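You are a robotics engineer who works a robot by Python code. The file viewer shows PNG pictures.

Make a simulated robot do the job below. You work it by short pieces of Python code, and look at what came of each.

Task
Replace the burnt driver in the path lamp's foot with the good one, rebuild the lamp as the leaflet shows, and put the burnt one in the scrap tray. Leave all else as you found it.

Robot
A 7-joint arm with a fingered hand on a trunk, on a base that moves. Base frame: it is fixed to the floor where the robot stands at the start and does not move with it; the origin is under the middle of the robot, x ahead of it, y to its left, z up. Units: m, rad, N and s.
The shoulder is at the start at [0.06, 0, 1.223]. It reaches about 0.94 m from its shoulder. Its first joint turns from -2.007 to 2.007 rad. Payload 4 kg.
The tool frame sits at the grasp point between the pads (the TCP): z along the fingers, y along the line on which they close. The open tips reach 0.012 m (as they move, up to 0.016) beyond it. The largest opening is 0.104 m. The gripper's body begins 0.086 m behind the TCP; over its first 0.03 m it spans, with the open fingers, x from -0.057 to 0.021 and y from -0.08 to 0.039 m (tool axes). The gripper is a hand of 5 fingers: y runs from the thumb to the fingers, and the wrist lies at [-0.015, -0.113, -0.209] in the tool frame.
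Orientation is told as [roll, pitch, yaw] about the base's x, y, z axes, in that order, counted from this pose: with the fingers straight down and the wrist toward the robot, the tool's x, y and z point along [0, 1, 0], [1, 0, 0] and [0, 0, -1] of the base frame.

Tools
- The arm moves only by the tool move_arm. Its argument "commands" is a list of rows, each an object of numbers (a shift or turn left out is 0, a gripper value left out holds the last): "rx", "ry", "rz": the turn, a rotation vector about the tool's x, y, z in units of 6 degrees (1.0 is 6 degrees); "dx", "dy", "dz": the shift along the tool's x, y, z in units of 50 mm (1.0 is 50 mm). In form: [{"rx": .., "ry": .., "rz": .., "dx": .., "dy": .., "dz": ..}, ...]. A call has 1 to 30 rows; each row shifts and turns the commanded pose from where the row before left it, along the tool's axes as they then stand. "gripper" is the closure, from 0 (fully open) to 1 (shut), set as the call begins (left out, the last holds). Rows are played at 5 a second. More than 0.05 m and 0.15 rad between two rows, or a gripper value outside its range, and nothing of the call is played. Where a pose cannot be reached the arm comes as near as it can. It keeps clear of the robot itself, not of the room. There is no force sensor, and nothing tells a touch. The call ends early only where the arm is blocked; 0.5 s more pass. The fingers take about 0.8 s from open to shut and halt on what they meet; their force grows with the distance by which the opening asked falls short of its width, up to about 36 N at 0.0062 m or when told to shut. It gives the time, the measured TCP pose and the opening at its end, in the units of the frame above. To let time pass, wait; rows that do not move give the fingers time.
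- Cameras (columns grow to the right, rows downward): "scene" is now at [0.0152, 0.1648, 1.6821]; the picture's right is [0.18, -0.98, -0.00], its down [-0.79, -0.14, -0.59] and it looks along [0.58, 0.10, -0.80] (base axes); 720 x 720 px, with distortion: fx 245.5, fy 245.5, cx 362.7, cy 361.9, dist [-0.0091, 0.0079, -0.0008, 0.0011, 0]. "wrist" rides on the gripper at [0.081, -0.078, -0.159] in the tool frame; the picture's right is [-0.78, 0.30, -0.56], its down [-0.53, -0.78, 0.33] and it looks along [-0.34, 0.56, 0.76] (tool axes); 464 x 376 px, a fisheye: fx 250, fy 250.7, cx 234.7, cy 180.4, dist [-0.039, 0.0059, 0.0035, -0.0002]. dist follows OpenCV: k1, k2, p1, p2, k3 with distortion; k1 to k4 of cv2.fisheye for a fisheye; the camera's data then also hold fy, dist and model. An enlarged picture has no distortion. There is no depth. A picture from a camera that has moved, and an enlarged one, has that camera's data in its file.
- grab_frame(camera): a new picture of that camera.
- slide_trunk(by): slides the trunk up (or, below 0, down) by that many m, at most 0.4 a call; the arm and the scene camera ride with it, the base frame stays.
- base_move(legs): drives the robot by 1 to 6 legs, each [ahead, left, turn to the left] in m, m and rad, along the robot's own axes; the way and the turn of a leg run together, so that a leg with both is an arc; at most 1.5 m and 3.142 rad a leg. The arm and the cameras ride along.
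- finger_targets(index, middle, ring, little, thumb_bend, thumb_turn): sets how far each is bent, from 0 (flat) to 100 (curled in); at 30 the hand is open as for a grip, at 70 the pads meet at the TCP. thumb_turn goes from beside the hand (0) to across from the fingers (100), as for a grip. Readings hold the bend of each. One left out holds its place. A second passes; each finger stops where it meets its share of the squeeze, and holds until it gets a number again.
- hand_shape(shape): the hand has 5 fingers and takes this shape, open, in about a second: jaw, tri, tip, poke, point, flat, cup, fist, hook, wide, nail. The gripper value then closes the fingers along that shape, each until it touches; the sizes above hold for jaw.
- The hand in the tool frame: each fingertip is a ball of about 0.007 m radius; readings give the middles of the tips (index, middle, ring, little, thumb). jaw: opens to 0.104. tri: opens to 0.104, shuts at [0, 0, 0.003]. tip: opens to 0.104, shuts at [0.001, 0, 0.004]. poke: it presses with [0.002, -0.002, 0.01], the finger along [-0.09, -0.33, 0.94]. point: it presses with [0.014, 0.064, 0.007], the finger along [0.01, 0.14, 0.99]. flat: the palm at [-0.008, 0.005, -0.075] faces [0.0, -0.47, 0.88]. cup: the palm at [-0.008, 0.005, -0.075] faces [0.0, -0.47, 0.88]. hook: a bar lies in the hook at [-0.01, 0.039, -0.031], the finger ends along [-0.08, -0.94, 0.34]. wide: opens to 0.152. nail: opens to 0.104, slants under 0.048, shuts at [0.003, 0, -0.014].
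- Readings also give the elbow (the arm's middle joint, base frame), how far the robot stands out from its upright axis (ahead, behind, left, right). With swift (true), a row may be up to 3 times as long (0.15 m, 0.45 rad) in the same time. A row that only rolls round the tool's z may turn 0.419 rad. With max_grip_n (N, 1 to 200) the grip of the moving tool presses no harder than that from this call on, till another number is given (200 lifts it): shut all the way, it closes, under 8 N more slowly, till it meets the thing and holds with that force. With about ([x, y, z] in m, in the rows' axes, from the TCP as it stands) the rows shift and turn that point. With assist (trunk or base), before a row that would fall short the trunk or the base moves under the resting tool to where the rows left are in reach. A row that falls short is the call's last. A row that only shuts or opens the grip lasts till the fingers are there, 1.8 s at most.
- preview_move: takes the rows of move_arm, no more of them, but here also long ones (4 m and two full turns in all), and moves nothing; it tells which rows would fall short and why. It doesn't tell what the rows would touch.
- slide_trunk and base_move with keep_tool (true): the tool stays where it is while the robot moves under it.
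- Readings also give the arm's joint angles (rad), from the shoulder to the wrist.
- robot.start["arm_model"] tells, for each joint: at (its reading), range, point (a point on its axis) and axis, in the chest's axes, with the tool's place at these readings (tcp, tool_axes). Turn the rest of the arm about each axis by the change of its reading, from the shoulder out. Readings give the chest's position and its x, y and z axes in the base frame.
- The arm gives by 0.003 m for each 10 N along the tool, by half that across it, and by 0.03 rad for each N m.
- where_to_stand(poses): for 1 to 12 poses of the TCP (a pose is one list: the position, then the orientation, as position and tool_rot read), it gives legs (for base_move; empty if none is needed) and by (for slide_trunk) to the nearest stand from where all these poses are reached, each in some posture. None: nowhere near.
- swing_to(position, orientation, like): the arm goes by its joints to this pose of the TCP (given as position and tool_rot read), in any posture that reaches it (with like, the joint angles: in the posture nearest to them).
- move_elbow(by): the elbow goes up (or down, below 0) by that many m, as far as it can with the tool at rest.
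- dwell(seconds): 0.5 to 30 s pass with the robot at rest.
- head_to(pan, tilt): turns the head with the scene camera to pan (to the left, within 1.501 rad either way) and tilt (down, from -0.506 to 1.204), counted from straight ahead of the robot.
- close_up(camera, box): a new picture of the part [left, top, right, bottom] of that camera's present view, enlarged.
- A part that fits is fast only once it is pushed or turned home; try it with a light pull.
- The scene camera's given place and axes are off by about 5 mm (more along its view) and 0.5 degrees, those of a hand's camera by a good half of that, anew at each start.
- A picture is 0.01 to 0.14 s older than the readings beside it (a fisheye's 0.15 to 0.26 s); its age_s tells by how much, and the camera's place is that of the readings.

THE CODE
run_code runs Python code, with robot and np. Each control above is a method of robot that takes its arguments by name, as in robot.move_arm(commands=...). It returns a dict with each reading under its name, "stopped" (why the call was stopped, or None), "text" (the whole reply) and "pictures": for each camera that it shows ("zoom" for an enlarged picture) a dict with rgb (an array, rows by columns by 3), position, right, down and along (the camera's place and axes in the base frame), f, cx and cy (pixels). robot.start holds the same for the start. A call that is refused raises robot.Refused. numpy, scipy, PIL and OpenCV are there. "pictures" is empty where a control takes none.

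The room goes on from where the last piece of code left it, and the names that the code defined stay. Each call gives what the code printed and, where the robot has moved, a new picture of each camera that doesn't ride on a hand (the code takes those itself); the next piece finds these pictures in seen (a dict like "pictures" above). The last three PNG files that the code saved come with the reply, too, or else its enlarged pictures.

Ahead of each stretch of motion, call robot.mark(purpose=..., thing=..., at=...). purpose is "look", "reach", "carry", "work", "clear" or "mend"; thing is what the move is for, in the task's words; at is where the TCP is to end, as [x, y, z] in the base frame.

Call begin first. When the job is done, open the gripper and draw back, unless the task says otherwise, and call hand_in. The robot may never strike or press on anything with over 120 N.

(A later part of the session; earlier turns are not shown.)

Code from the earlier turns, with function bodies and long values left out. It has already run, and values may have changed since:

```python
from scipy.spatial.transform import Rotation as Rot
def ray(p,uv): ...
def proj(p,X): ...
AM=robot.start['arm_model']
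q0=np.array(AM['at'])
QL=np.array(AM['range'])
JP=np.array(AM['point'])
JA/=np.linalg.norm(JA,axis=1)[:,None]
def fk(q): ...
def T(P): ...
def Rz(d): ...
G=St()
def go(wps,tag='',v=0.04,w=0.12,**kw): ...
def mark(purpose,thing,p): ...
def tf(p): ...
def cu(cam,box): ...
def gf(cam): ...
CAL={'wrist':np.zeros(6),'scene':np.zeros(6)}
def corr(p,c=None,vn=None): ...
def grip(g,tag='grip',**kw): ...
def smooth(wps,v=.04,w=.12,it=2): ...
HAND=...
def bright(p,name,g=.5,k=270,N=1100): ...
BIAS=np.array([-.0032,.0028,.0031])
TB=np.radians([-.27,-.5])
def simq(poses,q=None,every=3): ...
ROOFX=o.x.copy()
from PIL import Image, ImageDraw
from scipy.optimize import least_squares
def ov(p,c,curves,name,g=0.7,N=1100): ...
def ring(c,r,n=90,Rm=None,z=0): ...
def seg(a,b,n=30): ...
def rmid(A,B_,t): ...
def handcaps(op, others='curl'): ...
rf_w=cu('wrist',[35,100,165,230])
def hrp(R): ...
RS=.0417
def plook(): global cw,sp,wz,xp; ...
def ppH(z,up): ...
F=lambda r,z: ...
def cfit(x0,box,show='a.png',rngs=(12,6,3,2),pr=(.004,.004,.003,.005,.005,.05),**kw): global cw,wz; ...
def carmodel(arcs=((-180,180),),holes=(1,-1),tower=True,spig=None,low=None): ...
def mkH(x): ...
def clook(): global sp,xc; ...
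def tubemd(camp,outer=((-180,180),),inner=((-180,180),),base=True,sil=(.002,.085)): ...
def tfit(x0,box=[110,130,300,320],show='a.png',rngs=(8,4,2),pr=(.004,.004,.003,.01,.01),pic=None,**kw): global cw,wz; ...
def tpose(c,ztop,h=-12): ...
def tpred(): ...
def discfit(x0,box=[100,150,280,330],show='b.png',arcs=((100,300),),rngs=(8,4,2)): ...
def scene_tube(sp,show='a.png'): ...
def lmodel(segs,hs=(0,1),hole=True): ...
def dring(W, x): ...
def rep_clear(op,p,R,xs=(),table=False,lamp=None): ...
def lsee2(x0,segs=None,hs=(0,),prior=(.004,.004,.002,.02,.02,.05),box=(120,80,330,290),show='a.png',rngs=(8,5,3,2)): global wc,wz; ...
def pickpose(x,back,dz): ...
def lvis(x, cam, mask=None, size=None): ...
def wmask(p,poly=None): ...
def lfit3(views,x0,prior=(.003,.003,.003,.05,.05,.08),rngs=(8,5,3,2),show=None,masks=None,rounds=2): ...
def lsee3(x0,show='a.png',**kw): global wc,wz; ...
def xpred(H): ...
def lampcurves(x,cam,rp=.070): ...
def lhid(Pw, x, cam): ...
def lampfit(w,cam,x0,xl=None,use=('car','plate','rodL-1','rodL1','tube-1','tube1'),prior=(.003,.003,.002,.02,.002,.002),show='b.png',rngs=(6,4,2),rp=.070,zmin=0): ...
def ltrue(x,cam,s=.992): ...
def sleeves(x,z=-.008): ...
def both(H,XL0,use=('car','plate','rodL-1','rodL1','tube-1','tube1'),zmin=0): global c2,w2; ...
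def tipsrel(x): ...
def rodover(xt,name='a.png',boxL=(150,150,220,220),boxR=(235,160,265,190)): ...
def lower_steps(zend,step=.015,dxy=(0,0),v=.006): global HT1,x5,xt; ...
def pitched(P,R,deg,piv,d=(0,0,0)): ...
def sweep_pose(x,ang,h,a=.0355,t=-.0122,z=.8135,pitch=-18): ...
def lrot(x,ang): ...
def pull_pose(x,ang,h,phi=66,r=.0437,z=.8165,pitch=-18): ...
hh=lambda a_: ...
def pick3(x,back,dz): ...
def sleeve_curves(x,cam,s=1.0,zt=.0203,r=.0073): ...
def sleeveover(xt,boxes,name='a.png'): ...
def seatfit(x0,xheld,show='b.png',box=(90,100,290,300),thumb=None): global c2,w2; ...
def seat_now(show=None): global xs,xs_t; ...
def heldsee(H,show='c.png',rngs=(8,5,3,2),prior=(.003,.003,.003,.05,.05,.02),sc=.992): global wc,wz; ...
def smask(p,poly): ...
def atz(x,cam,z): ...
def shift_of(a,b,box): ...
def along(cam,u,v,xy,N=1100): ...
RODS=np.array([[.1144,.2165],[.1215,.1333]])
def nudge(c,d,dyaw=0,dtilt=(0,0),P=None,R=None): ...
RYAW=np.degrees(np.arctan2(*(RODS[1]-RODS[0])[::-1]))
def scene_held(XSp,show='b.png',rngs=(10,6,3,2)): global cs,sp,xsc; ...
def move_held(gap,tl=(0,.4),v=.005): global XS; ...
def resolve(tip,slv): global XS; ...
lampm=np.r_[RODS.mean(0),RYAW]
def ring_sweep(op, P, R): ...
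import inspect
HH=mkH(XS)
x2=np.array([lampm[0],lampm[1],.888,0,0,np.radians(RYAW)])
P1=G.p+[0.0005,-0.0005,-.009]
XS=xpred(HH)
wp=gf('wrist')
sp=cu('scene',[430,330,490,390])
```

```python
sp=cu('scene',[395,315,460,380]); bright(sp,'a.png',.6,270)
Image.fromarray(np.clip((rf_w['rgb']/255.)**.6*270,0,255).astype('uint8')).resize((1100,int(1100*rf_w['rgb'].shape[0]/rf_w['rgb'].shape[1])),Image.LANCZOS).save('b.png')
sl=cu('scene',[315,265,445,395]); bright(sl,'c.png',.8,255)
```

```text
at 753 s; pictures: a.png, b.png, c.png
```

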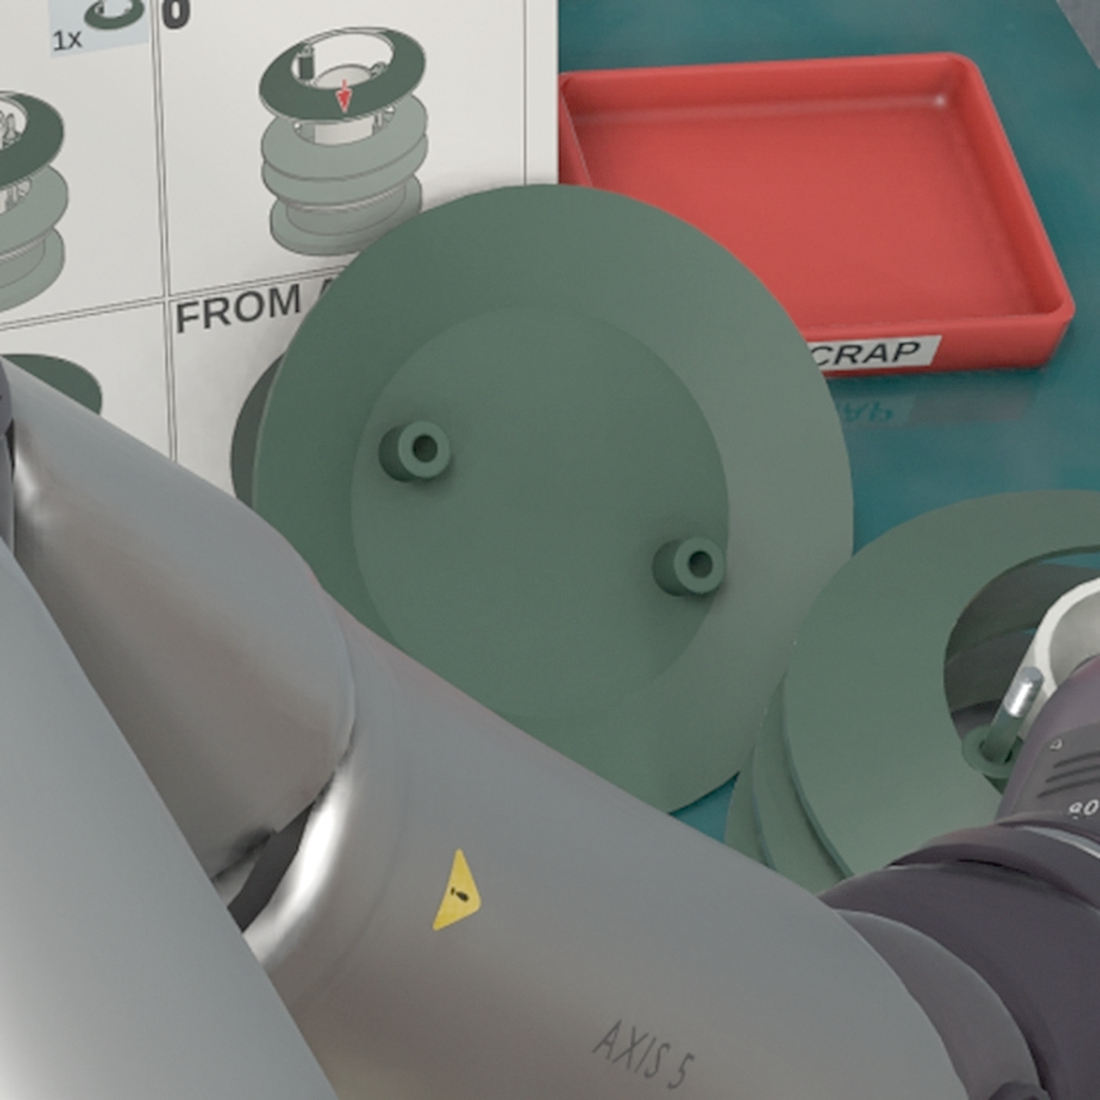

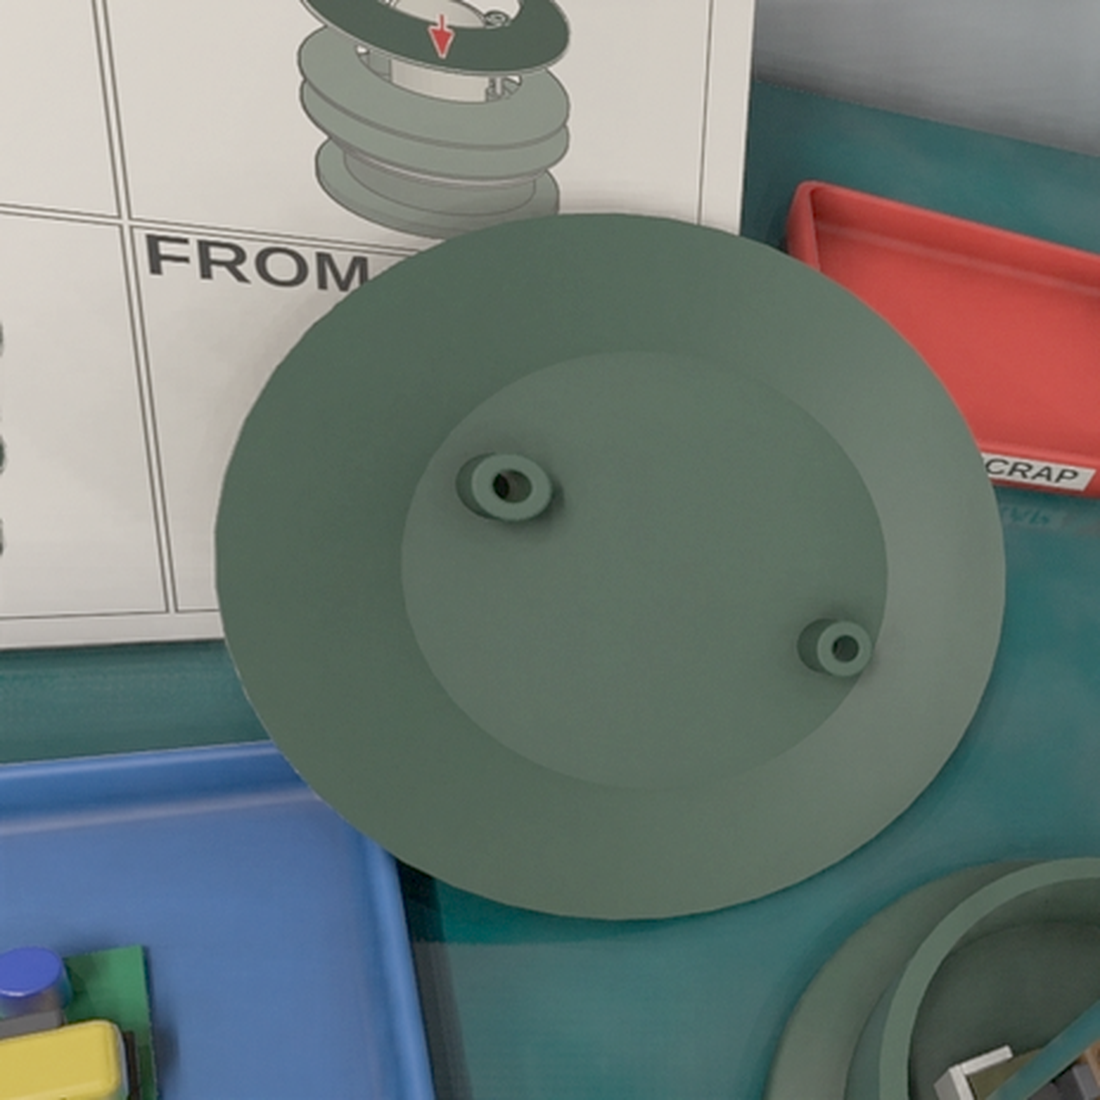

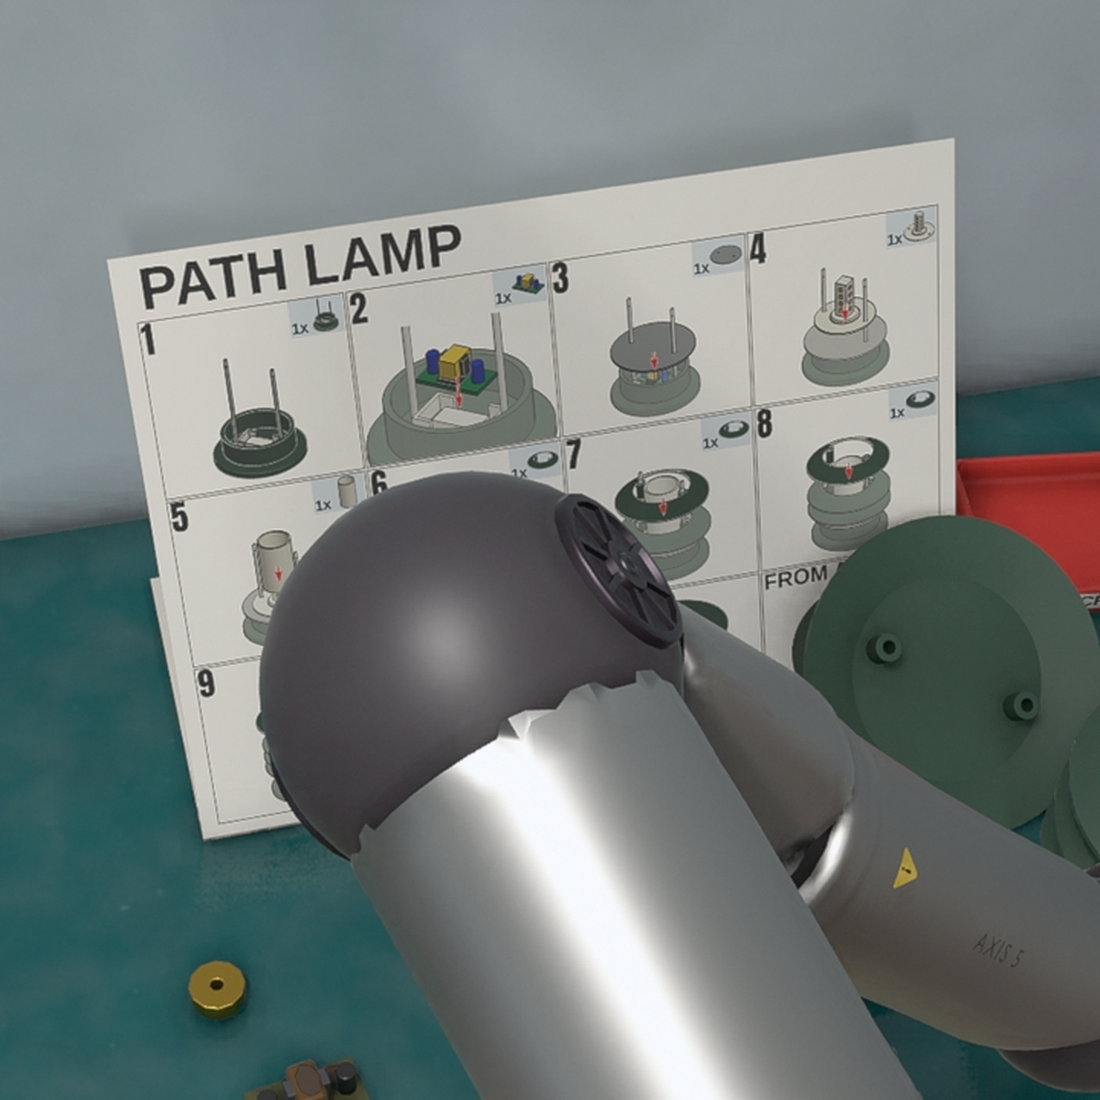

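```python
print(CAL, BIAS, TB)
cl=corr(sl); k=sl['rgb'].shape[1]/1100
px=np.array([[203,838],[108,260],[953,138]])*k-.5
def leafpts(v):
    X0,Y0,yaw,lean,Wd,Ht=v
    u=np.array([np.sin(yaw),-np.cos(yaw),0]); f=np.array([np.cos(yaw),np.sin(yaw),0]); up=f*np.sin(lean)+np.array([0,0,np.cos(lean)])
    o=np.array([X0,Y0,.805]); return np.array([o,o+up*Ht,o+up*Ht+u*Wd,o+u*Wd])
e1=np.array([[955,500],[290,826]])*k-.5
def res(v):
    P=leafpts(v); U=proj(cl,P); r=list((U[:3]-px).ravel())
    for (a,b),e in zip(((2,3),(0,3)),e1):
        t=U[b]-U[a]; t/=np.linalg.norm(t); r.append(np.cross(t,e-U[a]))
    return np.r_[r,(v[4]-.42)*300,(v[5]-.297)*100]
o=least_squares(res,[.28,.648,0,.35,.42,.297]); LEAF=o.x; print(o.x[:2],np.degrees(o.x[2:4]),o.x[4:],o.fun.round(1)); print(leafpts(LEAF))
Rr_=Rot.from_rotvec(ROOFX[3:6]).as_matrix(); print(Rr_)
cs=corr(sp)
ov(sp,cs,[ring(ROOFX[:3],.085,120,Rr_),ring(ROOFX[:3],.0544,90,Rr_,z=.0115),ring(ROOFX[:3]+Rr_@[RS,0,0],.0075,30,Rr_),ring(ROOFX[:3]-Rr_@[RS,0,0],.0075,30,Rr_)],'a.png')
print(rf_w.keys())
```

```text
{'wrist': array([-0.0005, -0.0004, -0.0013, -0.0013, -0.0032, -0.0018]), 'scene': array([ 0.0021, -0.0029, -0.0048,  0.0032,  0.0024,  0.0077])} [-0.0032  0.0028  0.0031] [-0.0047 -0.0087]
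[0.2827 0.6447] [ 0.3807 30.2338] [0.4193 0.2993] [ 0.6  1.1 -0.5 -0.3  0.1  0.4  0.   1.2 -0.2  0.2]
[[0.2827 0.6447 0.805 ]
 [0.4334 0.6457 1.0636]
 [0.4361 0.2264 1.0636]
 [0.2855 0.2253 0.805 ]]
[[-0.3612 -0.7067  0.6084]
 [-0.8622  0.5016  0.0708]
 [-0.3552 -0.499  -0.7904]]
dict_keys(['position', 'right', 'down', 'along', 'f', 'cx', 'cy', 'age_s', 'rgb', 'cam', 's', 'cmd'])
at 753 s; pictures: a.png
```

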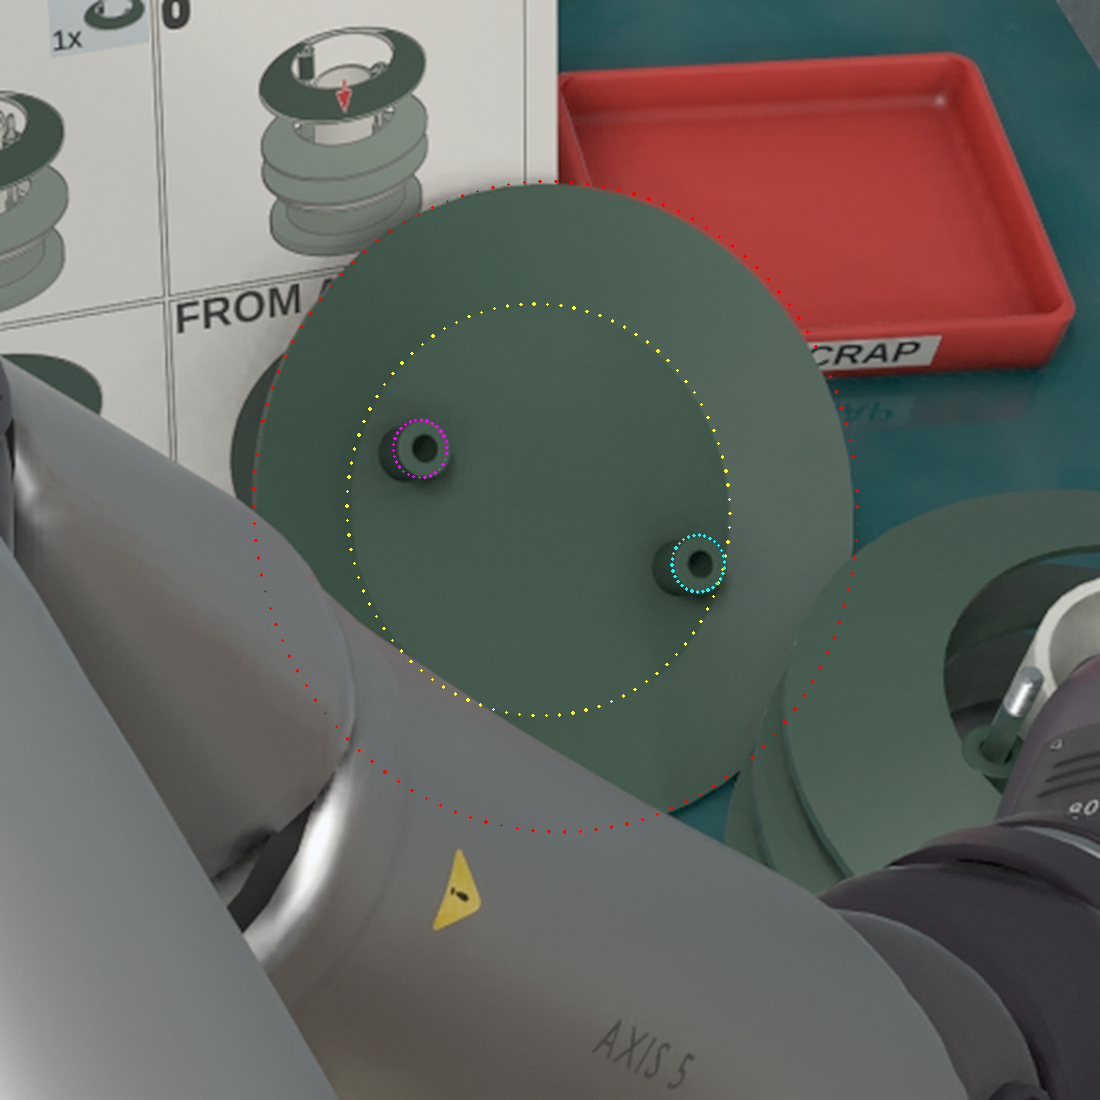

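```python
cw=corr(rf_w); kw=rf_w['rgb'].shape[1]/1100; ks=sp['rgb'].shape[1]/1100
def tri2(c1,u1,c2,u2):
    d1=ray(c1,u1); d2=ray(c2,u2); o1=np.array(c1['position']); o2=np.array(c2['position'])
    t=np.linalg.lstsq(np.c_[d1,-d2],o2-o1,rcond=None)[0]; a=o1+t[0]*d1; b=o2+t[1]*d2; return (a+b)/2,np.linalg.norm(a-b),np.degrees(np.arccos(d1@d2))
LP=leafpts(LEAF); nL=np.cross(LP[3]-LP[0],LP[1]-LP[0]); nL/=np.linalg.norm(nL); print(nL,cw['position'],cs['position'])
for a,b in (((167,298),(122,220)),((346,114),(441,58)),((424,448),(510,486)),((700,564),(846,649)),((178,303),(146,235))):
    P,e,ang=tri2(cs,np.array(a)*ks-.5,cw,np.array(b)*kw-.5); print(P.round(4),round(e*1e3,1),round(ang),'off leaflet',((P-LP[0])@nL*1e3).round(1))
print(ROOFX[:3]-Rr_@[RS,0,0],ROOFX[:3]+Rr_@[RS,0,0])
ov(rf_w,cw,[seg(LP[0],LP[3],300),seg(LP[2],LP[3],200),ring(ROOFX[:3],.085,120,Rr_),ring(ROOFX[:3],.0544,90,Rr_,z=.0115)],'a.png',g=.6)
pts=np.vstack([ring(ROOFX[:3],.085,120,Rr_,z=.003),ring(ROOFX[:3],.0544,90,Rr_,z=.0148)]); m=pts[:,1]>.226; d=(pts-LP[0])@nL; print(d[m].min(),pts[m][d[m].argmin()],pts[:,2].min())
```

```text
[-0.864  -0.0057  0.5035] [0.0646 0.3356 1.1641] [-0.3653  0.676   1.6868]
[0.3254 0.3376 0.8941] 0.1 18 off leaflet 9.7
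[0.3454 0.2881 0.9306] 0.1 15 off leaflet 11.1
[0.2759 0.2818 0.8768] 0.1 12 off leaflet 44.1
[0.2467 0.2102 0.8458] 0.2 8 off leaflet 54.1
[0.3247 0.3345 0.8918] 0.6 18 off leaflet 9.1
[0.2786 0.2812 0.8731] [0.2485 0.2093 0.8434]
0.010322472944040664 [0.3325 0.2319 0.9063] 0.8038041840415583
at 753 s; pictures: a.png
```

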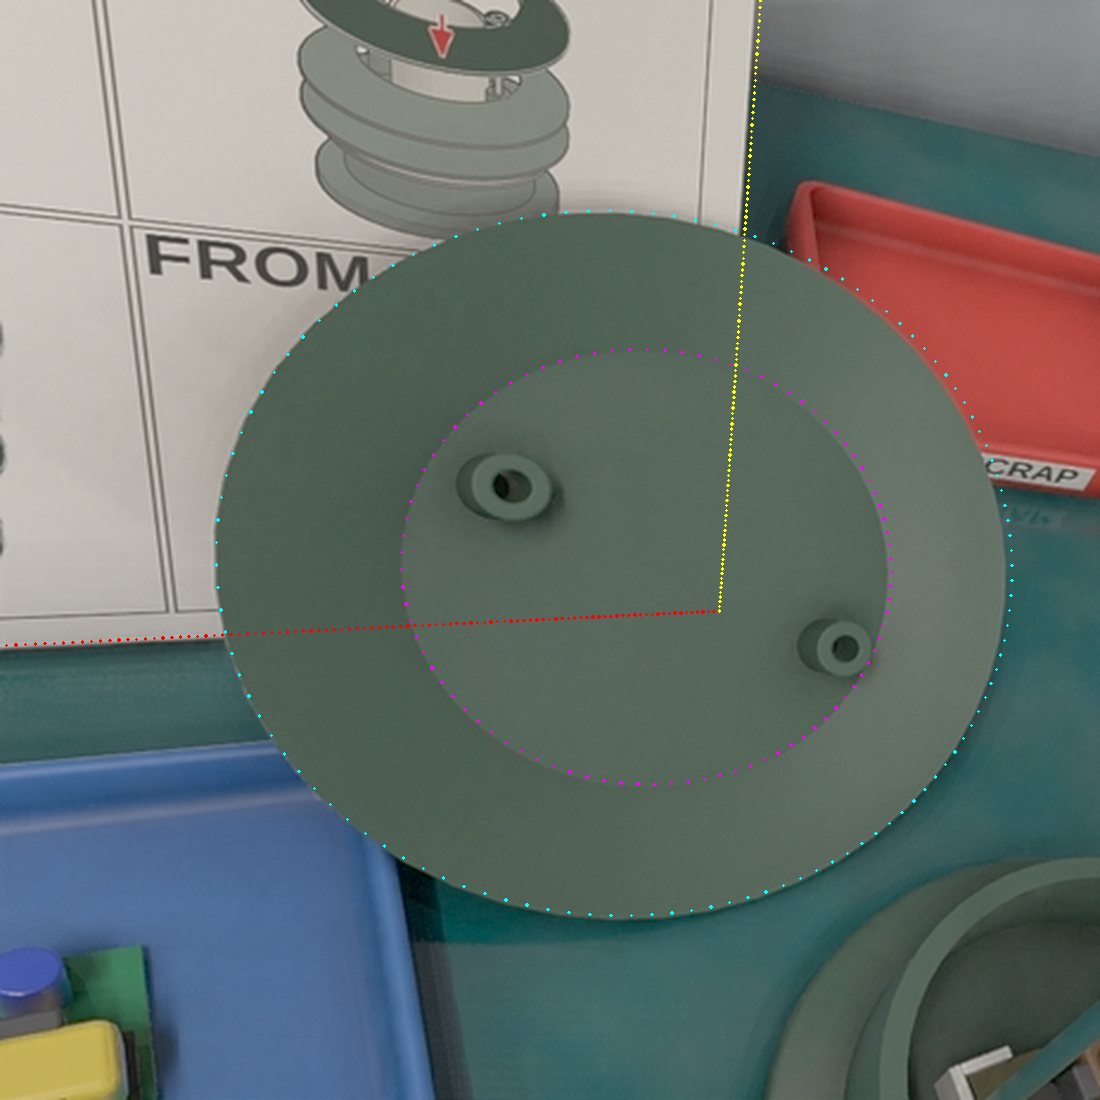

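```python
seen_=set()
for k_,v_ in list(globals().items()):
    if isinstance(v_,dict):
        s_=v_.get('s',v_)
        if isinstance(s_,dict) and 'fingertips' in s_:
            key=tuple(np.round(s_['bend'],-0)) 
            if key not in seen_:
                seen_.add(key); print(k_,s_['time_s'],s_['opening'],s_['bend'],np.round(s_['fingertips'],4).tolist())
print(HAND); print(JP,JA,AM['tcp'],q0); print(G.s['text'])
```

```text
[62.0, 100.0, 100.0, 100.0, 47.0, 100.0] [[0.0, 0.0185, 0.0017], [-0.0077, -0.0026, -0.0605], [-0.0252, -0.0043, -0.0643], [-0.0354, -0.0065, -0.0712], [-0.0012, -0.0393, 0.0036]]
wb 228.4 0.018 [63.0, 64.0, 100.0, 100.0, 62.0, 100.0] [[0.009, 0.0162, 0.0042], [-0.0088, 0.0152, 0.0042], [-0.0253, -0.0039, -0.0654], [-0.0366, -0.0057, -0.0694], [-0.0009, -0.0182, 0.0022]]
sn1 30.9 0.0183 [64.0, 65.0, 100.0, 100.0, 60.0, 100.0] [[0.0089, 0.0151, 0.0039], [-0.0101, 0.0142, 0.0043], [-0.0253, -0.0045, -0.0659], [-0.0369, -0.0069, -0.0712], [-0.0001, -0.0187, 0.0024]]
sn2 43.4 0.0189 [63.0, 63.0, 100.0, 100.0, 62.0, 100.0] [[0.0098, 0.0163, 0.0041], [-0.0095, 0.0148, 0.0055], [-0.0251, -0.0047, -0.0659], [-0.0365, -0.0056, -0.0697], [-0.0015, -0.0193, 0.0019]]
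sn5 64.7 0.0184 [62.0, 63.0, 100.0, 100.0, 62.0, 100.0] [[0.0091, 0.016, 0.004], [-0.0089, 0.0165, 0.0042], [-0.0251, -0.0039, -0.0642], [-0.0371, -0.0057, -0.071], [-0.0008, -0.0184, 0.0029]]
wpa 121.2 0.0427 [54.0, 54.0, 96.0, 97.0, 54.0, 100.0] [[0.0095, 0.0279, 0.0045], [-0.0083, 0.0281, 0.0045], [-0.0254, -0.0062, -0.0577], [-0.037, -0.008, -0.0637], [-0.0006, -0.0299, 0.0027]]
sB0 129.8 0.0221 [63.0, 64.0, 97.0, 98.0, 61.0, 100.0] [[0.0091, 0.0167, 0.0037], [-0.0093, 0.0154, 0.0033], [-0.0248, -0.0074, -0.0577], [-0.037, -0.0079, -0.0658], [0.0003, -0.0195, 0.0035]]
wpb 235.2 0.0288 [59.0, 59.0, 96.0, 98.0, 58.0, 100.0] [[0.0093, 0.0206, 0.0044], [-0.0082, 0.0214, 0.0041], [-0.0252, -0.0063, -0.0568], [-0.0367, -0.0088, -0.0642], [-0.0001, -0.0226, 0.0029]]
h80 238.9 0.0095 [50.0, 50.0, 72.0, 76.0, 80.0, 100.0] [[0.0056, 0.0328, 0.0038], [-0.0108, 0.0343, 0.0043], [-0.027, 0.0153, -0.0166], [-0.0385, 0.0067, -0.03], [0.0064, 0.0111, -0.0051]]
h84 240.4 0.008 [48.0, 48.0, 48.0, 59.0, 84.0, 100.0] [[0.0064, 0.0355, 0.0038], [-0.0113, 0.0353, 0.0037], [-0.0273, 0.0362, -0.0006], [-0.0396, 0.0255, -0.0138], [0.007, 0.017, -0.0097]]
wu 249.6 0.0198 [52.0, 51.0, 96.0, 96.0, 73.0, 100.0] [[0.0062, 0.0302, 0.0042], [-0.0108, 0.0319, 0.0043], [-0.0238, -0.0137, -0.0564], [-0.0354, -0.0132, -0.0607], [0.0027, -0.0041, 0.002]]
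cw 508.2 0.0979 [30.0, 93.0, 95.0, 96.0, 35.0, 97.0] [[0.0003, 0.0571, 0.0014], [-0.0079, -0.0036, -0.0472], [-0.0247, -0.0067, -0.0552], [-0.036, -0.0079, -0.062], [-0.0004, -0.0592, 0.0015]]
wr1 253.1 0.0205 [51.0, 48.0, 96.0, 96.0, 73.0, 100.0] [[0.0059, 0.0312, 0.0034], [-0.0123, 0.0347, 0.0071], [-0.0238, -0.0137, -0.0564], [-0.0342, -0.0127, -0.0614], [0.0027, -0.0041, 0.002]]
wr2 255.4 0.0207 [51.0, 44.0, 96.0, 96.0, 73.0, 100.0] [[0.0059, 0.0312, 0.0034], [-0.0149, 0.0367, 0.0098], [-0.0238, -0.0137, -0.0564], [-0.0342, -0.0127, -0.0614], [0.0027, -0.0041, 0.002]]
wl 257.5 0.0204 [52.0, 44.0, 96.0, 96.0, 73.0, 100.0] [[0.0059, 0.0312, 0.0034], [-0.0149, 0.0367, 0.0098], [-0.0238, -0.0137, -0.0564], [-0.0342, -0.0127, -0.0614], [0.0027, -0.0041, 0.002]]
sref 517.9 0.0354 [58.0, 93.0, 95.0, 96.0, 56.0, 100.0] [[-0.0001, 0.023, 0.0046], [-0.0076, -0.003, -0.0462], [-0.0247, -0.0067, -0.0552], [-0.0356, -0.0074, -0.0612], [0.0012, -0.0244, 0.0037]]
sr 270.6 0.0056 [53.0, 96.0, 96.0, 96.0, 81.0, 96.0] [[0.0056, 0.0275, 0.0059], [-0.0096, -0.0092, -0.0515], [-0.0245, -0.0138, -0.0561], [-0.035, -0.0135, -0.0611], [0.0126, 0.0121, -0.007]]
wF 294.2 0.0633 [47.0, 78.0, 46.0, 96.0, 50.0, 100.0] [[0.0058, 0.0378, 0.0042], [-0.0093, -0.0073, -0.0122], [-0.0269, 0.0391, -0.0006], [-0.0344, -0.0135, -0.0609], [-0.0118, -0.0389, 0.0017]]
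pF 288.6 0.0068 [51.0, 96.0, 96.0, 96.0, 87.0, 95.0] [[0.0061, 0.031, 0.0059], [-0.0093, -0.0102, -0.0508], [-0.0252, -0.0137, -0.0557], [-0.0367, -0.0131, -0.0607], [0.0101, 0.018, -0.012]]
cS 347.1 0.0058 [61.0, 71.0, 100.0, 100.0, 65.0, 100.0] [[0.0106, 0.0151, 0.0058], [-0.011, 0.0035, 0.0056], [-0.0244, -0.004, -0.0681], [-0.0371, -0.006, -0.0702], [0.001, -0.0179, 0.0043]]
w0 316.8 0.0445 [53.0, 53.0, 95.0, 96.0, 53.0, 100.0] [[0.0092, 0.0291, 0.0039], [-0.0087, 0.0293, 0.0045], [-0.0246, -0.0073, -0.0552], [-0.0359, -0.0078, -0.0625], [0.0, -0.0299, 0.0031]]
wf 576.9 0.0001 [70.0, 71.0, 100.0, 100.0, 70.0, 100.0] [[0.0084, 0.0061, 0.0028], [-0.0093, 0.0061, 0.0027], [-0.0252, -0.0038, -0.0661], [-0.0369, -0.0046, -0.0715], [0.0009, -0.0058, 0.002]]
cd 552.7 0.0184 [63.0, 100.0, 100.0, 100.0, 62.0, 100.0] [[0.0001, 0.0153, 0.0038], [-0.0083, -0.0031, -0.0582], [-0.0251, -0.0043, -0.0644], [-0.0373, -0.0049, -0.0703], [-0.0002, -0.017, 0.002]]
s1 363.6 0.0441 [53.0, 93.0, 95.0, 97.0, 53.0, 100.0] [[0.0002, 0.0285, 0.0045], [-0.0091, -0.0041, -0.047], [-0.025, -0.0067, -0.0551], [-0.0373, -0.0076, -0.0618], [0.0004, -0.0305, 0.0034]]
w1 471.1 0.149 [16.0, 17.0, 21.0, 13.0, 0.0, 100.0] [[0.0048, 0.0796, -0.0131], [-0.0116, 0.0813, -0.012], [-0.0293, 0.0735, -0.0111], [-0.0471, 0.0689, -0.028], [-0.0005, -0.0833, -0.0137]]
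sv 496.6 0.0018 [70.0, 69.0, 100.0, 100.0, 74.0, 100.0] [[0.0082, 0.0064, 0.0032], [-0.0066, 0.0101, 0.0023], [-0.0254, -0.0052, -0.0651], [-0.0367, -0.0052, -0.0705], [-0.0012, -0.0021, 0.0013]]
w_ 526.7 0.0235 [62.0, 98.0, 99.0, 100.0, 61.0, 100.0] [[0.0019, 0.0172, 0.0039], [-0.0098, -0.0036, -0.0547], [-0.0252, -0.0061, -0.0622], [-0.0364, -0.0066, -0.0669], [0.0012, -0.0181, 0.0015]]
sz 562.4 0.0947 [32.0, 33.0, 95.0, 96.0, 34.0, 98.0] [[0.0077, 0.057, 0.0027], [-0.0092, 0.0558, 0.0048], [-0.0247, -0.0066, -0.0561], [-0.0361, -0.0081, -0.0617], [-0.0001, -0.0591, 0.0021]]
tf_ 498.1 0.0168 [64.0, 64.0, 96.0, 96.0, 64.0, 100.0] [[0.0075, 0.016, 0.0043], [-0.0073, 0.0149, 0.004], [-0.0248, -0.0072, -0.0567], [-0.036, -0.0079, -0.062], [0.0002, -0.0167, 0.0029]]
hs1 501.5 0.0978 [31.0, 91.0, 95.0, 96.0, 34.0, 98.0] [[0.001, 0.0576, 0.0031], [-0.0086, -0.0038, -0.044], [-0.0247, -0.0067, -0.0552], [-0.036, -0.0079, -0.062], [-0.0004, -0.0584, 0.0022]]
gw 557.0 0.0263 [58.0, 93.0, 95.0, 96.0, 60.0, 100.0] [[0.0002, 0.0221, 0.004], [-0.0092, -0.0044, -0.0472], [-0.0247, -0.0066, -0.0561], [-0.0361, -0.0081, -0.0617], [0.0005, -0.0221, 0.0026]]
plate_s 595.9 0.0942 [33.0, 92.0, 95.0, 96.0, 34.0, 98.0] [[0.0009, 0.0537, 0.0036], [-0.0087, -0.0041, -0.0458], [-0.0248, -0.0069, -0.0555], [-0.0354, -0.0081, -0.0621], [0.0002, -0.0584, 0.0018]]
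car_s 624.4 0.0401 [54.0, 93.0, 95.0, 96.0, 55.0, 100.0] [[0.0002, 0.0267, 0.004], [-0.0093, -0.0041, -0.0479], [-0.0248, -0.007, -0.0558], [-0.0373, -0.009, -0.0609], [-0.0006, -0.0278, 0.0034]]
sp2 703.6 0.099 [30.0, 93.0, 95.0, 96.0, 34.0, 97.0] [[-0.0006, 0.0586, 0.002], [-0.0084, -0.0042, -0.0475], [-0.0249, -0.007, -0.0551], [-0.0354, -0.009, -0.0624], [0.0001, -0.0592, 0.0018]]
[[ 0.     0.036  0.011]
 [ 0.    -0.038  0.011]
 [ 0.024  0.05  -0.076]
 [-0.058  0.045 -0.076]
 [-0.058 -0.05  -0.12 ]
 [ 0.1   -0.095 -0.175]
 [ 0.1   -0.06  -0.15 ]
 [-0.06  -0.11  -0.2  ]
 [ 0.    -0.07  -0.02 ]]
[[ 0.0595  0.0008 -0.0999]
 [ 0.0595  0.0009  0.0001]
 [ 0.0591 -0.0699  0.0776]
 [ 0.0582 -0.2353  0.2584]
 [ 0.1112 -0.2631  0.1637]
 [ 0.2237 -0.3221 -0.0376]
 [ 0.2658 -0.3222 -0.0935]] [[ 0.0004 -0.0008 -1.    ]
 [ 1.     -0.0048  0.0004]
 [-0.0036 -0.675   0.7378]
 [ 0.848   0.389   0.36  ]
 [ 0.4728 -0.248  -0.8456]
 [ 0.7064 -0.467   0.5319]
 [ 0.6012 -0.0008 -0.7991]] [0.337, -0.3073, -0.2469] [ 1.5755  0.7418  0.5618  2.0467  0.9163  0.2834 -2.0565]
time_s: 752.6
position: [0.6868, -0.0927, 0.9439]
tool_rot: [-0.845, -0.256, 0.382]
opening: 0.084
shape: tip
bend: [38.0, 93.0, 95.0, 97.0, 38.0, 98.0]
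fingertips: [[0.0005, 0.0494, 0.0043], [-0.0095, -0.004, -0.0478], [-0.0255, -0.0064, -0.0553], [-0.0371, -0.0076, -0.0623], [-0.0001, -0.0498, 0.0026]]
joint angles: [-0.651, 1.299, -0.782, 1.874, 0.775, -0.545, -0.384]
elbow: [0.3084, 0.137, 1.3178]
joints allow a turn about the tool's z of: [5.585, -4.014]
trunk travel left (down, up): [-0.803, 0.187]
robot x, y, heading: [0.0838, -0.1727, 0.392]
stands out: [0.647, 0.276, 0.289, 0.276]
chest position: [0.0852, -0.1737, 1.2231]
chest axes: [[0.9247, 0.3806, -0.0017], [-0.3806, 0.9247, -0.0012], [0.0011, 0.0017, 1.0]]
head pan, tilt: [0.176, 0.935]
at 753 s; pictures: none, as the robot has not moved
```

```python
def tricaps(op):
    y=op/2+.007; d=y-.0285
    C=[]
    for x_,xm,nm in((.009,.009,'i'),(-.009,-.009,'m')):
        it=np.array([x_,y,.004]); idp=np.array([x_,.034+.8*d,-.0135]); ip=np.array([x_,.0386+.5*d,-.036]); im_=np.array([xm,.036,-.071])
        C+=[(it,idp,.007,nm+'tip'),(idp,ip,.008,nm+'2'),(ip,im_,.0095,nm+'1')]
    tt=np.array([0,-y,.003]); ti=np.array([0,-.038-.85*d,-.0156]); tm=np.array([0,-.043-.55*d,-.046]); tb=np.array([-.002,-.035,-.098])
    C+=[(tt,ti,.0075,'ttip'),(ti,tm,.0095,'t2'),(tm+(tb-tm)*.35,tb,.017,'t1'),(tm,tb,.011,'t1b')]
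    M=[np.array(v) for v in([-.028,.036,-.074],[-.047,.033,-.078])]
    F=[([-.027,.0227,-.0397],[-.026,0,-.038],[-.025,-.0067,-.055]),([-.043,.018,-.05],[-.04,0,-.047],[-.037,-.0076,-.062])]
    for m_,f_,nm in zip(M,F,'rl'):
        a,b,c=[np.array(v) for v in f_]; C+=[(m_,a,.009,nm+'1'),(a,b,.008,nm+'2'),(b,c,.007,nm+'3')]
    for x_ in(.008,-.006,-.02,-.032,-.045):
        C.append((np.array([x_,.031 if x_>-.04 else .029,-.078]),np.array([x_,-.04,-.118]),.014,'palm'))
    C.append((np.array([-.015,-.07,-.15]),np.array([-.015,-.113,-.209]),.047,'wrist'))
    C.append((np.array([.088,-.088,-.172]),np.array([0,-.1,-.18]),.024,'cam'))
    P=[];Rr=[];N=[]
    for a,b,r,nm in C:
        n=max(2,int(np.linalg.norm(b-a)/.004)+1)
        for t_ in np.linspace(0,1,n): P.append(a+(b-a)*t_);Rr.append(r);N.append(nm)
    return np.array(P),np.array(Rr),np.array(N)
RFc=ROOFX[:3].copy(); RFR=Rot.from_rotvec(ROOFX[3:6]).as_matrix()
LFO=np.array([.3254,.3376,.8941]); LFN=nL.copy()
def dbox(W,lo,hi): return np.linalg.norm(np.maximum(np.maximum(np.array(lo)-W,W-np.array(hi)),0),axis=1)
def dleaf(W):
    d=(W-LFO)@LFN; up=np.array([LFN[2],0,-LFN[0]]); h=(W-LFO)@up
    return np.where(d>0,1,1)*np.sqrt(np.where(d>-.004,np.maximum(d,0),-d-.004)**2+np.maximum(np.maximum(.226-W[:,1],W[:,1]-.648),0)**2+np.maximum(h-.2,0)**2)*np.where((d<0)&(W[:,1]>.226)&(W[:,1]<.648)&(h<.2),-1,1)
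def dlamp(W,top=.9365):
    r=np.linalg.norm(W[:,:2]-lampm[:2],axis=1); Q=np.c_[r,W[:,2]]
    poly=np.array([[.080,.803],[.080,.9193],[.0484,.9365],[.029,.9365],[.029,.947],[0,.947]]); d=np.full(len(W),9.)
    for a,b in zip(poly[:-1],poly[1:]):
        t=np.clip((Q-a)@(b-a)/((b-a)@(b-a)),0,1); d=np.minimum(d,np.linalg.norm(Q-a-t[:,None]*(b-a),axis=1))
    ins=(r<.08)&(W[:,2]<np.interp(r,[0,.029,.0291,.0484,.08],[.947,.947,.9365,.9365,.9193]))
    return np.where(ins,-d,d)
def drods(W): return np.min([np.hypot(np.linalg.norm(W[:,:2]-q,axis=1),np.maximum(W[:,2]-.9645,0)) for q in RODS],0)-.0025
def droof(W,c,Rm):
    L=(W-c)@Rm; Q=np.c_[np.hypot(L[:,0],L[:,1]),L[:,2]]; poly=np.array([[0,.0115],[.0544,.0115],[.085,0],[.085,.003],[.0544,.0148],[0,.0148]]); d=np.full(len(W),9.)
    for a,b in zip(poly[:-1],poly[1:]):
        t=np.clip((Q-a)@(b-a)/((b-a)@(b-a)),0,1); d=np.minimum(d,np.linalg.norm(Q-a-t[:,None]*(b-a),axis=1))
    for sg in(-1,1): d=np.minimum(d,np.hypot(np.maximum(np.hypot(L[:,0]-sg*RS,L[:,1])-.0075,0),np.maximum(np.abs(L[:,2]-.005)-.0075,0)))
    return d
def envc(W,Rr,N):
    D={'table':np.hypot(np.maximum(-.002-W[:,0],0),np.maximum(W[:,2]-.803,0))+np.where(W[:,0]>0,np.minimum(W[:,2]-.803,0),0),'leaf':dleaf(W),'spares':dbox(W,[.114,.308,.7],[.247,.422,.819]),'scrap':dbox(W,[.33,.06,.7],[.44,.19,.819]),'lamp':dlamp(W),'rods':drods(W),'wall':W[:,1]+.025}
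    return {k:(round(float((d-Rr).min()*1e3),1),N[(d-Rr).argmin()]) for k,d in D.items()}
def rgrasp(th,rg,psi,dl,ro,under='f'):
    # tool pose in the roof's frame
    r=np.array([np.cos(np.radians(th)),np.sin(np.radians(th)),0]); z=np.array([0,0,1.]); a=np.radians(20.6)
    zt=-r*np.cos(a)+z*np.sin(a); yt=(-z*np.cos(a)-r*np.sin(a))*(1 if under=='f' else -1); R=np.c_[np.cross(yt,zt),yt,zt]
    R=R@Rot.from_euler('YXZ',[psi,dl,ro],degrees=True).as_matrix()
    Pm=r*rg+z*(.0015+(.085-rg)*.376); return Pm-R@[0,0,.0035],R
def rw(g,c=None,Rm=None):
    c=RFc if c is None else c; Rm=RFR if Rm is None else Rm; return c+Rm@g[0],Rm@g[1]
Pc,Rr,N=tricaps(.024)
for th in (180,170,160,150,140,130):
  for dl in (0,10,20,30):
    best=None
    for psi in range(-50,51,5):
      for ro in (-15,-10,-5,0,5,10,15):
        P,R=rw(rgrasp(th,.064,psi,dl,ro)); e=envc(Pc@R.T+P,Rr,N); m=min(v[0] for v in e.values())-abs(ro)*.1
        if best is None or m>best[0]: best=(m,psi,ro,P,e,P+R@[-.015,-.113,-.209])
    print(th,dl,'psi',best[1],'ro',best[2],best[3].round(3),'wr',best[5].round(2),{k:v for k,v in best[4].items() if v[0]<25})
```

```text
180 0 psi 40 ro -10 [0.291 0.304 0.874] wr [0.27 0.53 0.81] {'table': (-38.7, np.str_('wrist')), 'leaf': (-42.3, np.str_('wrist')), 'spares': (-0.7, np.str_('palm'))}
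180 10 psi 40 ro -5 [0.291 0.304 0.874] wr [0.25 0.54 0.84] {'table': (-6.7, np.str_('wrist')), 'leaf': (-5.5, np.str_('t2')), 'spares': (9.1, np.str_('wrist'))}
180 20 psi 45 ro 0 [0.29  0.304 0.875] wr [0.21 0.53 0.86] {'table': (10.0, np.str_('wrist')), 'leaf': (-2.6, np.str_('ttip')), 'spares': (11.5, np.str_('wrist'))}
180 30 psi 50 ro 0 [0.29  0.303 0.875] wr [0.17 0.51 0.87] {'table': (19.3, np.str_('wrist')), 'leaf': (0.0, np.str_('ttip')), 'spares': (10.2, np.str_('wrist'))}
170 0 psi 30 ro 0 [0.283 0.309 0.868] wr [0.27 0.54 0.82] {'table': (-28.9, np.str_('wrist')), 'leaf': (-35.4, np.str_('wrist')), 'spares': (-2.2, np.str_('palm'))}
170 10 psi 30 ro 0 [0.283 0.309 0.869] wr [0.24 0.54 0.85] {'table': (-0.9, np.str_('wrist')), 'leaf': (-0.5, np.str_('t2')), 'spares': (12.0, np.str_('palm'))}
170 20 psi 35 ro 0 [0.282 0.308 0.869] wr [0.19 0.53 0.86] {'table': (11.4, np.str_('wrist')), 'leaf': (2.2, np.str_('ttip')), 'spares': (13.0, np.str_('wrist'))}
170 30 psi 40 ro 0 [0.282 0.308 0.869] wr [0.15 0.51 0.87] {'table': (22.8, np.str_('wrist')), 'leaf': (4.9, np.str_('ttip')), 'spares': (11.9, np.str_('wrist'))}
160 0 psi 20 ro 5 [0.274 0.312 0.862] wr [0.26 0.55 0.82] {'table': (-26.9, np.str_('wrist')), 'leaf': (-26.6, np.str_('wrist')), 'spares': (-3.0, np.str_('palm'))}
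160 10 psi 15 ro 0 [0.274 0.312 0.863] wr [0.24 0.55 0.86] {'table': (10.5, np.str_('wrist')), 'leaf': (4.2, np.str_('t2')), 'spares': (19.1, np.str_('palm'))}
160 20 psi 5 ro -15 [0.274 0.311 0.863] wr [0.21 0.54 0.91] {'leaf': (8.5, np.str_('ttip'))}
160 30 psi 30 ro 0 [0.273 0.311 0.863] wr [0.14 0.51 0.87] {'table': (24.4, np.str_('wrist')), 'leaf': (9.8, np.str_('ttip')), 'spares': (12.1, np.str_('wrist'))}
150 0 psi 5 ro 5 [0.266 0.313 0.856] wr [0.26 0.55 0.83] {'table': (-21.5, np.str_('wrist')), 'leaf': (-23.0, np.str_('wrist')), 'spares': (2.3, np.str_('palm'))}
150 10 psi 5 ro 5 [0.265 0.313 0.856] wr [0.23 0.55 0.86] {'table': (10.9, np.str_('wrist')), 'leaf': (8.4, np.str_('t2')), 'spares': (16.2, np.str_('palm'))}
150 20 psi 5 ro -15 [0.265 0.312 0.856] wr [0.17 0.53 0.87] {'table': (23.4, np.str_('wrist')), 'leaf': (13.5, np.str_('ttip')), 'spares': (19.1, np.str_('t2'))}
150 30 psi 10 ro -15 [0.265 0.312 0.856] wr [0.13 0.51 0.89] {'leaf': (16.0, np.str_('ttip')), 'spares': (18.7, np.str_('t2'))}
140 0 psi -5 ro 15 [0.257 0.312 0.849] wr [0.26 0.55 0.83] {'table': (-18.6, np.str_('wrist')), 'leaf': (-24.1, np.str_('wrist')), 'spares': (-2.8, np.str_('palm'))}
140 10 psi -5 ro 15 [0.257 0.312 0.849] wr [0.24 0.55 0.87] {'table': (13.3, np.str_('wrist')), 'leaf': (11.5, np.str_('t2')), 'spares': (11.6, np.str_('l2'))}
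140 20 psi -10 ro 0 [0.257 0.311 0.85 ] wr [0.21 0.54 0.89] {'leaf': (15.6, np.str_('ttip')), 'spares': (17.0, np.str_('t2'))}
140 30 psi -10 ro 0 [0.256 0.311 0.85 ] wr [0.18 0.52 0.93] {'leaf': (18.0, np.str_('ttip')), 'spares': (18.4, np.str_('ttip'))}
130 0 psi -20 ro 10 [0.249 0.309 0.842] wr [0.26 0.55 0.82] {'table': (-27.1, np.str_('wrist')), 'leaf': (-26.5, np.str_('wrist')), 'spares': (-2.9, np.str_('palm'))}
130 10 psi -15 ro 15 [0.248 0.309 0.842] wr [0.23 0.55 0.85] {'table': (4.4, np.str_('wrist')), 'leaf': (13.9, np.str_('cam')), 'spares': (5.7, np.str_('palm'))}
130 20 psi -25 ro 15 [0.248 0.309 0.843] wr [0.24 0.54 0.91] {'table': (21.8, np.str_('ttip')), 'leaf': (17.4, np.str_('ttip')), 'spares': (11.6, np.str_('ttip'))}
130 30 psi -35 ro 15 [0.249 0.308 0.844] wr [0.26 0.51 0.96] {'table': (24.4, np.str_('ttip')), 'leaf': (18.3, np.str_('ttip')), 'spares': (13.8, np.str_('ttip'))}
at 753 s; pictures: none, as the robot has not moved
```

```python
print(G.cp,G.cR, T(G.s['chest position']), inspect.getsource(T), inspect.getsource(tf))
gP=rgrasp(148,.064,0,20,0); gH=rgrasp(148,.064,0,0,0); gD=rgrasp(148,.064,0,-7,0)
Pk,Rk=rw(gP); Pc,Rr,N=tricaps(.024); print(Pk,hrp(Rk),envc(Pc@Rk.T+Pk,Rr,N))
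def iksol(P,R,cp,hd,n=40):
    cR=Rz(hd); out=[]
    rg=np.random.default_rng(0)
    for k in range(n):
        seed=rg.uniform(QL[:,0]*.8,QL[:,1]*.8); seed[3]=1.5
        def res(q):
            t,Rq,J=fk(q); return np.r_[(cR@t+cp-P)*10,Rot.from_matrix(cR@Rq@R.T).as_rotvec()]
        s=least_squares(res,seed,bounds=(QL[:,0],QL[:,1]),max_nfev=40)
        if np.linalg.norm(s.fun)<1e-3:
            q=s.x; out.append((np.min(np.minimum(q-QL[:,0],QL[:,1]-q)),q,cR@fk(q)[2][3]+cp))
    return sorted(out,key=lambda a:-a[0])
Pf,Rf=rw(gH,np.r_[lampm[:2],.96],Rz(RYAW)); print(Pf,Pf+Rf@[-.015,-.113,-.209],Rf[:,2])
for cp,hd in (([-.44,.53,1.223],-22),([-.31,.55,1.223],-22),([-.31,.62,1.223],-22)):
    for nm,(P,R) in (('pick',(Pk,Rk)),('place',(Pf,Rf))):
        o=iksol(P,R,np.array(cp),hd,16); print(cp,nm,len(o))
        for m,q,el in o[:5]: print('    ',round(m,2),q.round(2),el.round(2))
```

```text
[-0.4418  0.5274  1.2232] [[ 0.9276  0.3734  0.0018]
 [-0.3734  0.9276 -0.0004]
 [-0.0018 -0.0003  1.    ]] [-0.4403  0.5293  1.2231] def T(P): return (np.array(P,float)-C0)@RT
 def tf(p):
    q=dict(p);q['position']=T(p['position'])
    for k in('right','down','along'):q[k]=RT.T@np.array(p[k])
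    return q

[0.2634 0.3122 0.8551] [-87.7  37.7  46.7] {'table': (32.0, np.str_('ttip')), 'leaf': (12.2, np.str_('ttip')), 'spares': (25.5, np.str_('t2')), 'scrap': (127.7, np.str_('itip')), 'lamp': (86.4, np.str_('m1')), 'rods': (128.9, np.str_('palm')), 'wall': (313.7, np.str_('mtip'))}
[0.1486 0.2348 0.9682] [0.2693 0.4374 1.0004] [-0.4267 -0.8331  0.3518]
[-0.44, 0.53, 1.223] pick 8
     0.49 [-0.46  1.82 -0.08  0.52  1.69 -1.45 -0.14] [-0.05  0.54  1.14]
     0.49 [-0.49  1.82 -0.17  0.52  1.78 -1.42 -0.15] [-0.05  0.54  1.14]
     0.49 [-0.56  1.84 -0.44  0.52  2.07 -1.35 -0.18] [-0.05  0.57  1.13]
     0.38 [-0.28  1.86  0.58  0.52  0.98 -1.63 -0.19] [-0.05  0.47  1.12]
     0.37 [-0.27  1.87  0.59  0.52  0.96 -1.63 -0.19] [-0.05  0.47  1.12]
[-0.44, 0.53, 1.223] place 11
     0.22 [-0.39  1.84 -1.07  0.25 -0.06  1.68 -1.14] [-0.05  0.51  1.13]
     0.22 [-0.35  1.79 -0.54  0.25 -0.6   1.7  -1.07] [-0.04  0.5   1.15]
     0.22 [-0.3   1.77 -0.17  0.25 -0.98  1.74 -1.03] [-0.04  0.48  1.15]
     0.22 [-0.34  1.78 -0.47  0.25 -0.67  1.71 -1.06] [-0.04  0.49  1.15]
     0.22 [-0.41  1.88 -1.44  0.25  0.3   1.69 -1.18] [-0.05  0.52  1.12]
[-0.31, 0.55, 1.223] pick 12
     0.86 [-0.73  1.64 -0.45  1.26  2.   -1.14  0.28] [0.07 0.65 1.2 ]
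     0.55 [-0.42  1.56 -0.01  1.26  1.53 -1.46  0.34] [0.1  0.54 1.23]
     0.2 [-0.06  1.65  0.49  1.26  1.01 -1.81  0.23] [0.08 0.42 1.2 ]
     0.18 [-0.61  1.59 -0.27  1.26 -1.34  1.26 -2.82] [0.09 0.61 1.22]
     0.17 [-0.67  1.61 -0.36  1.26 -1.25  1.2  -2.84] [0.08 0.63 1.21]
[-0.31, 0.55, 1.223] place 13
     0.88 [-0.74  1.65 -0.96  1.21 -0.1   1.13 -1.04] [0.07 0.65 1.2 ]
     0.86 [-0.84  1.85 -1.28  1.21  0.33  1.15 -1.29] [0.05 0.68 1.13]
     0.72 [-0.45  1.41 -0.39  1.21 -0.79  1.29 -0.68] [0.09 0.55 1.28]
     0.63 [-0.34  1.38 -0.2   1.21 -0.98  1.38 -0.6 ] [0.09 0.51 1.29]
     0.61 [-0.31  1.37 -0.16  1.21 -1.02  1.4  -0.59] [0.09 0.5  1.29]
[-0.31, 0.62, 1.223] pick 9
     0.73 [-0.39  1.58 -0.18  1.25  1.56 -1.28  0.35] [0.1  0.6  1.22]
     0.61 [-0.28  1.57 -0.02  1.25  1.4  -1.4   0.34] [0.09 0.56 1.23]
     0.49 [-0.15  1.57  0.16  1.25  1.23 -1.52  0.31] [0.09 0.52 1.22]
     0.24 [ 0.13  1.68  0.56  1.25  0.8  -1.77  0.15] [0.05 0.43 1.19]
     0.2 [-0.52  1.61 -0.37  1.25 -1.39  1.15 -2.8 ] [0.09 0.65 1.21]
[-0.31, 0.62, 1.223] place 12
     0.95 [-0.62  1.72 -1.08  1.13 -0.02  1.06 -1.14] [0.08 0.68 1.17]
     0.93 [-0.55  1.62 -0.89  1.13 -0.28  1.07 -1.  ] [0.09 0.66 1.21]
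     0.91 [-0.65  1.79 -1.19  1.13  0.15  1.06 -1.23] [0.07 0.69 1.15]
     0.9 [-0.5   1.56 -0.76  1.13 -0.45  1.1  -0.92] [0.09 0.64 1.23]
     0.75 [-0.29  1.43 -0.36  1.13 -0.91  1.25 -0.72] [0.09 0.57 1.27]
at 753 s; pictures: none, as the robot has not moved
```

```python
def scan(poses,caps,roofH=None,every=1,skip=()):
    Pc,Rr,N=caps; worst={}
    for i,(P,R) in enumerate(poses):
        e=envc(Pc@R.T+P,Rr,N)
        if roofH is None and 'roof' not in skip:
            d=droof(Pc@R.T+P,RFc,RFR)-Rr; e['roof']=(round(d.min()*1e3,1),N[d.argmin()])
        elif roofH is not None:
            W=(RFPTS@roofH[1].T+roofH[0])@R.T+P
            for k,v in envc(W,np.zeros(len(W)),np.array(['roof']*len(W))).items(): e['R'+k]=v
        for k,v in e.items():
            if k not in worst or v[0]<worst[k][0]: worst[k]=(float(v[0]),str(v[1]),i)
    print({k:v for k,v in worst.items() if v[0]<60}); return worst
RFPTS=np.vstack([ring([0,0,0],.085,72),ring([0,0,.003],.085,72),ring([0,0,.009],.07,60),ring([0,0,.0148],.0544,48),ring([0,0,.0148],.03,24),[[RS,0,-.003],[-RS,0,-.003]]])
DB=np.array([.13,.05,0])
Plook=Pk+[-.05,.06,.13]
P1=Plook-DB; print(P1)
ps=smooth([(G.p+[-.008,0,.04],G.R,.03),(G.p+[-.005,.05,.08],rmid(G.R,Rk,.25)),(P1,Rk)],v=.04,w=.13)
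print(len(ps)); scan(ps,handcaps(.084)); q=simq(ps)
scan([(P1+DB*t,Rk) for t in np.linspace(0,1,8)],tricaps(.1))
```

```text
[0.0834 0.3222 0.9851]
16
{'lamp': (19.0, 'itip', 0), 'rods': (27.8, 'itip', 0)}
0 [0.043 0.167 0.959] [-0.66  1.26 -0.8   1.9   0.75 -0.54 -0.39] 0.0 elb [-0.07  0.6   1.33] wr [-0.04  0.36  1.08]
3 [0.041 0.196 1.005] [-0.76  1.14 -0.81  2.01  0.92 -0.59 -0.31] 0.0 elb [-0.09  0.62  1.37] wr [-0.05  0.39  1.11]
6 [0.049 0.233 1.015] [-0.85  1.13 -0.75  2.02  1.24 -0.71 -0.19] 0.0 elb [-0.1   0.65  1.37] wr [-0.04  0.44  1.1 ]
9 [0.061 0.265 1.005] [-0.88  1.18 -0.65  1.94  1.54 -0.85 -0.04] 0.0 elb [-0.1   0.66  1.36] wr [-0.02  0.48  1.07]
12 [0.073 0.296 0.994] [-0.9   1.22 -0.56  1.83  1.79 -0.99  0.14] 0.0 elb [-0.1   0.67  1.34] wr [0.   0.52 1.04]
15 [0.083 0.322 0.985] [-0.91  1.27 -0.51  1.71  1.98 -1.09  0.3 ] 0.0 elb [-0.1   0.67  1.33] wr [0.03 0.55 1.02]
{}
at 753 s; pictures: none, as the robot has not moved
```

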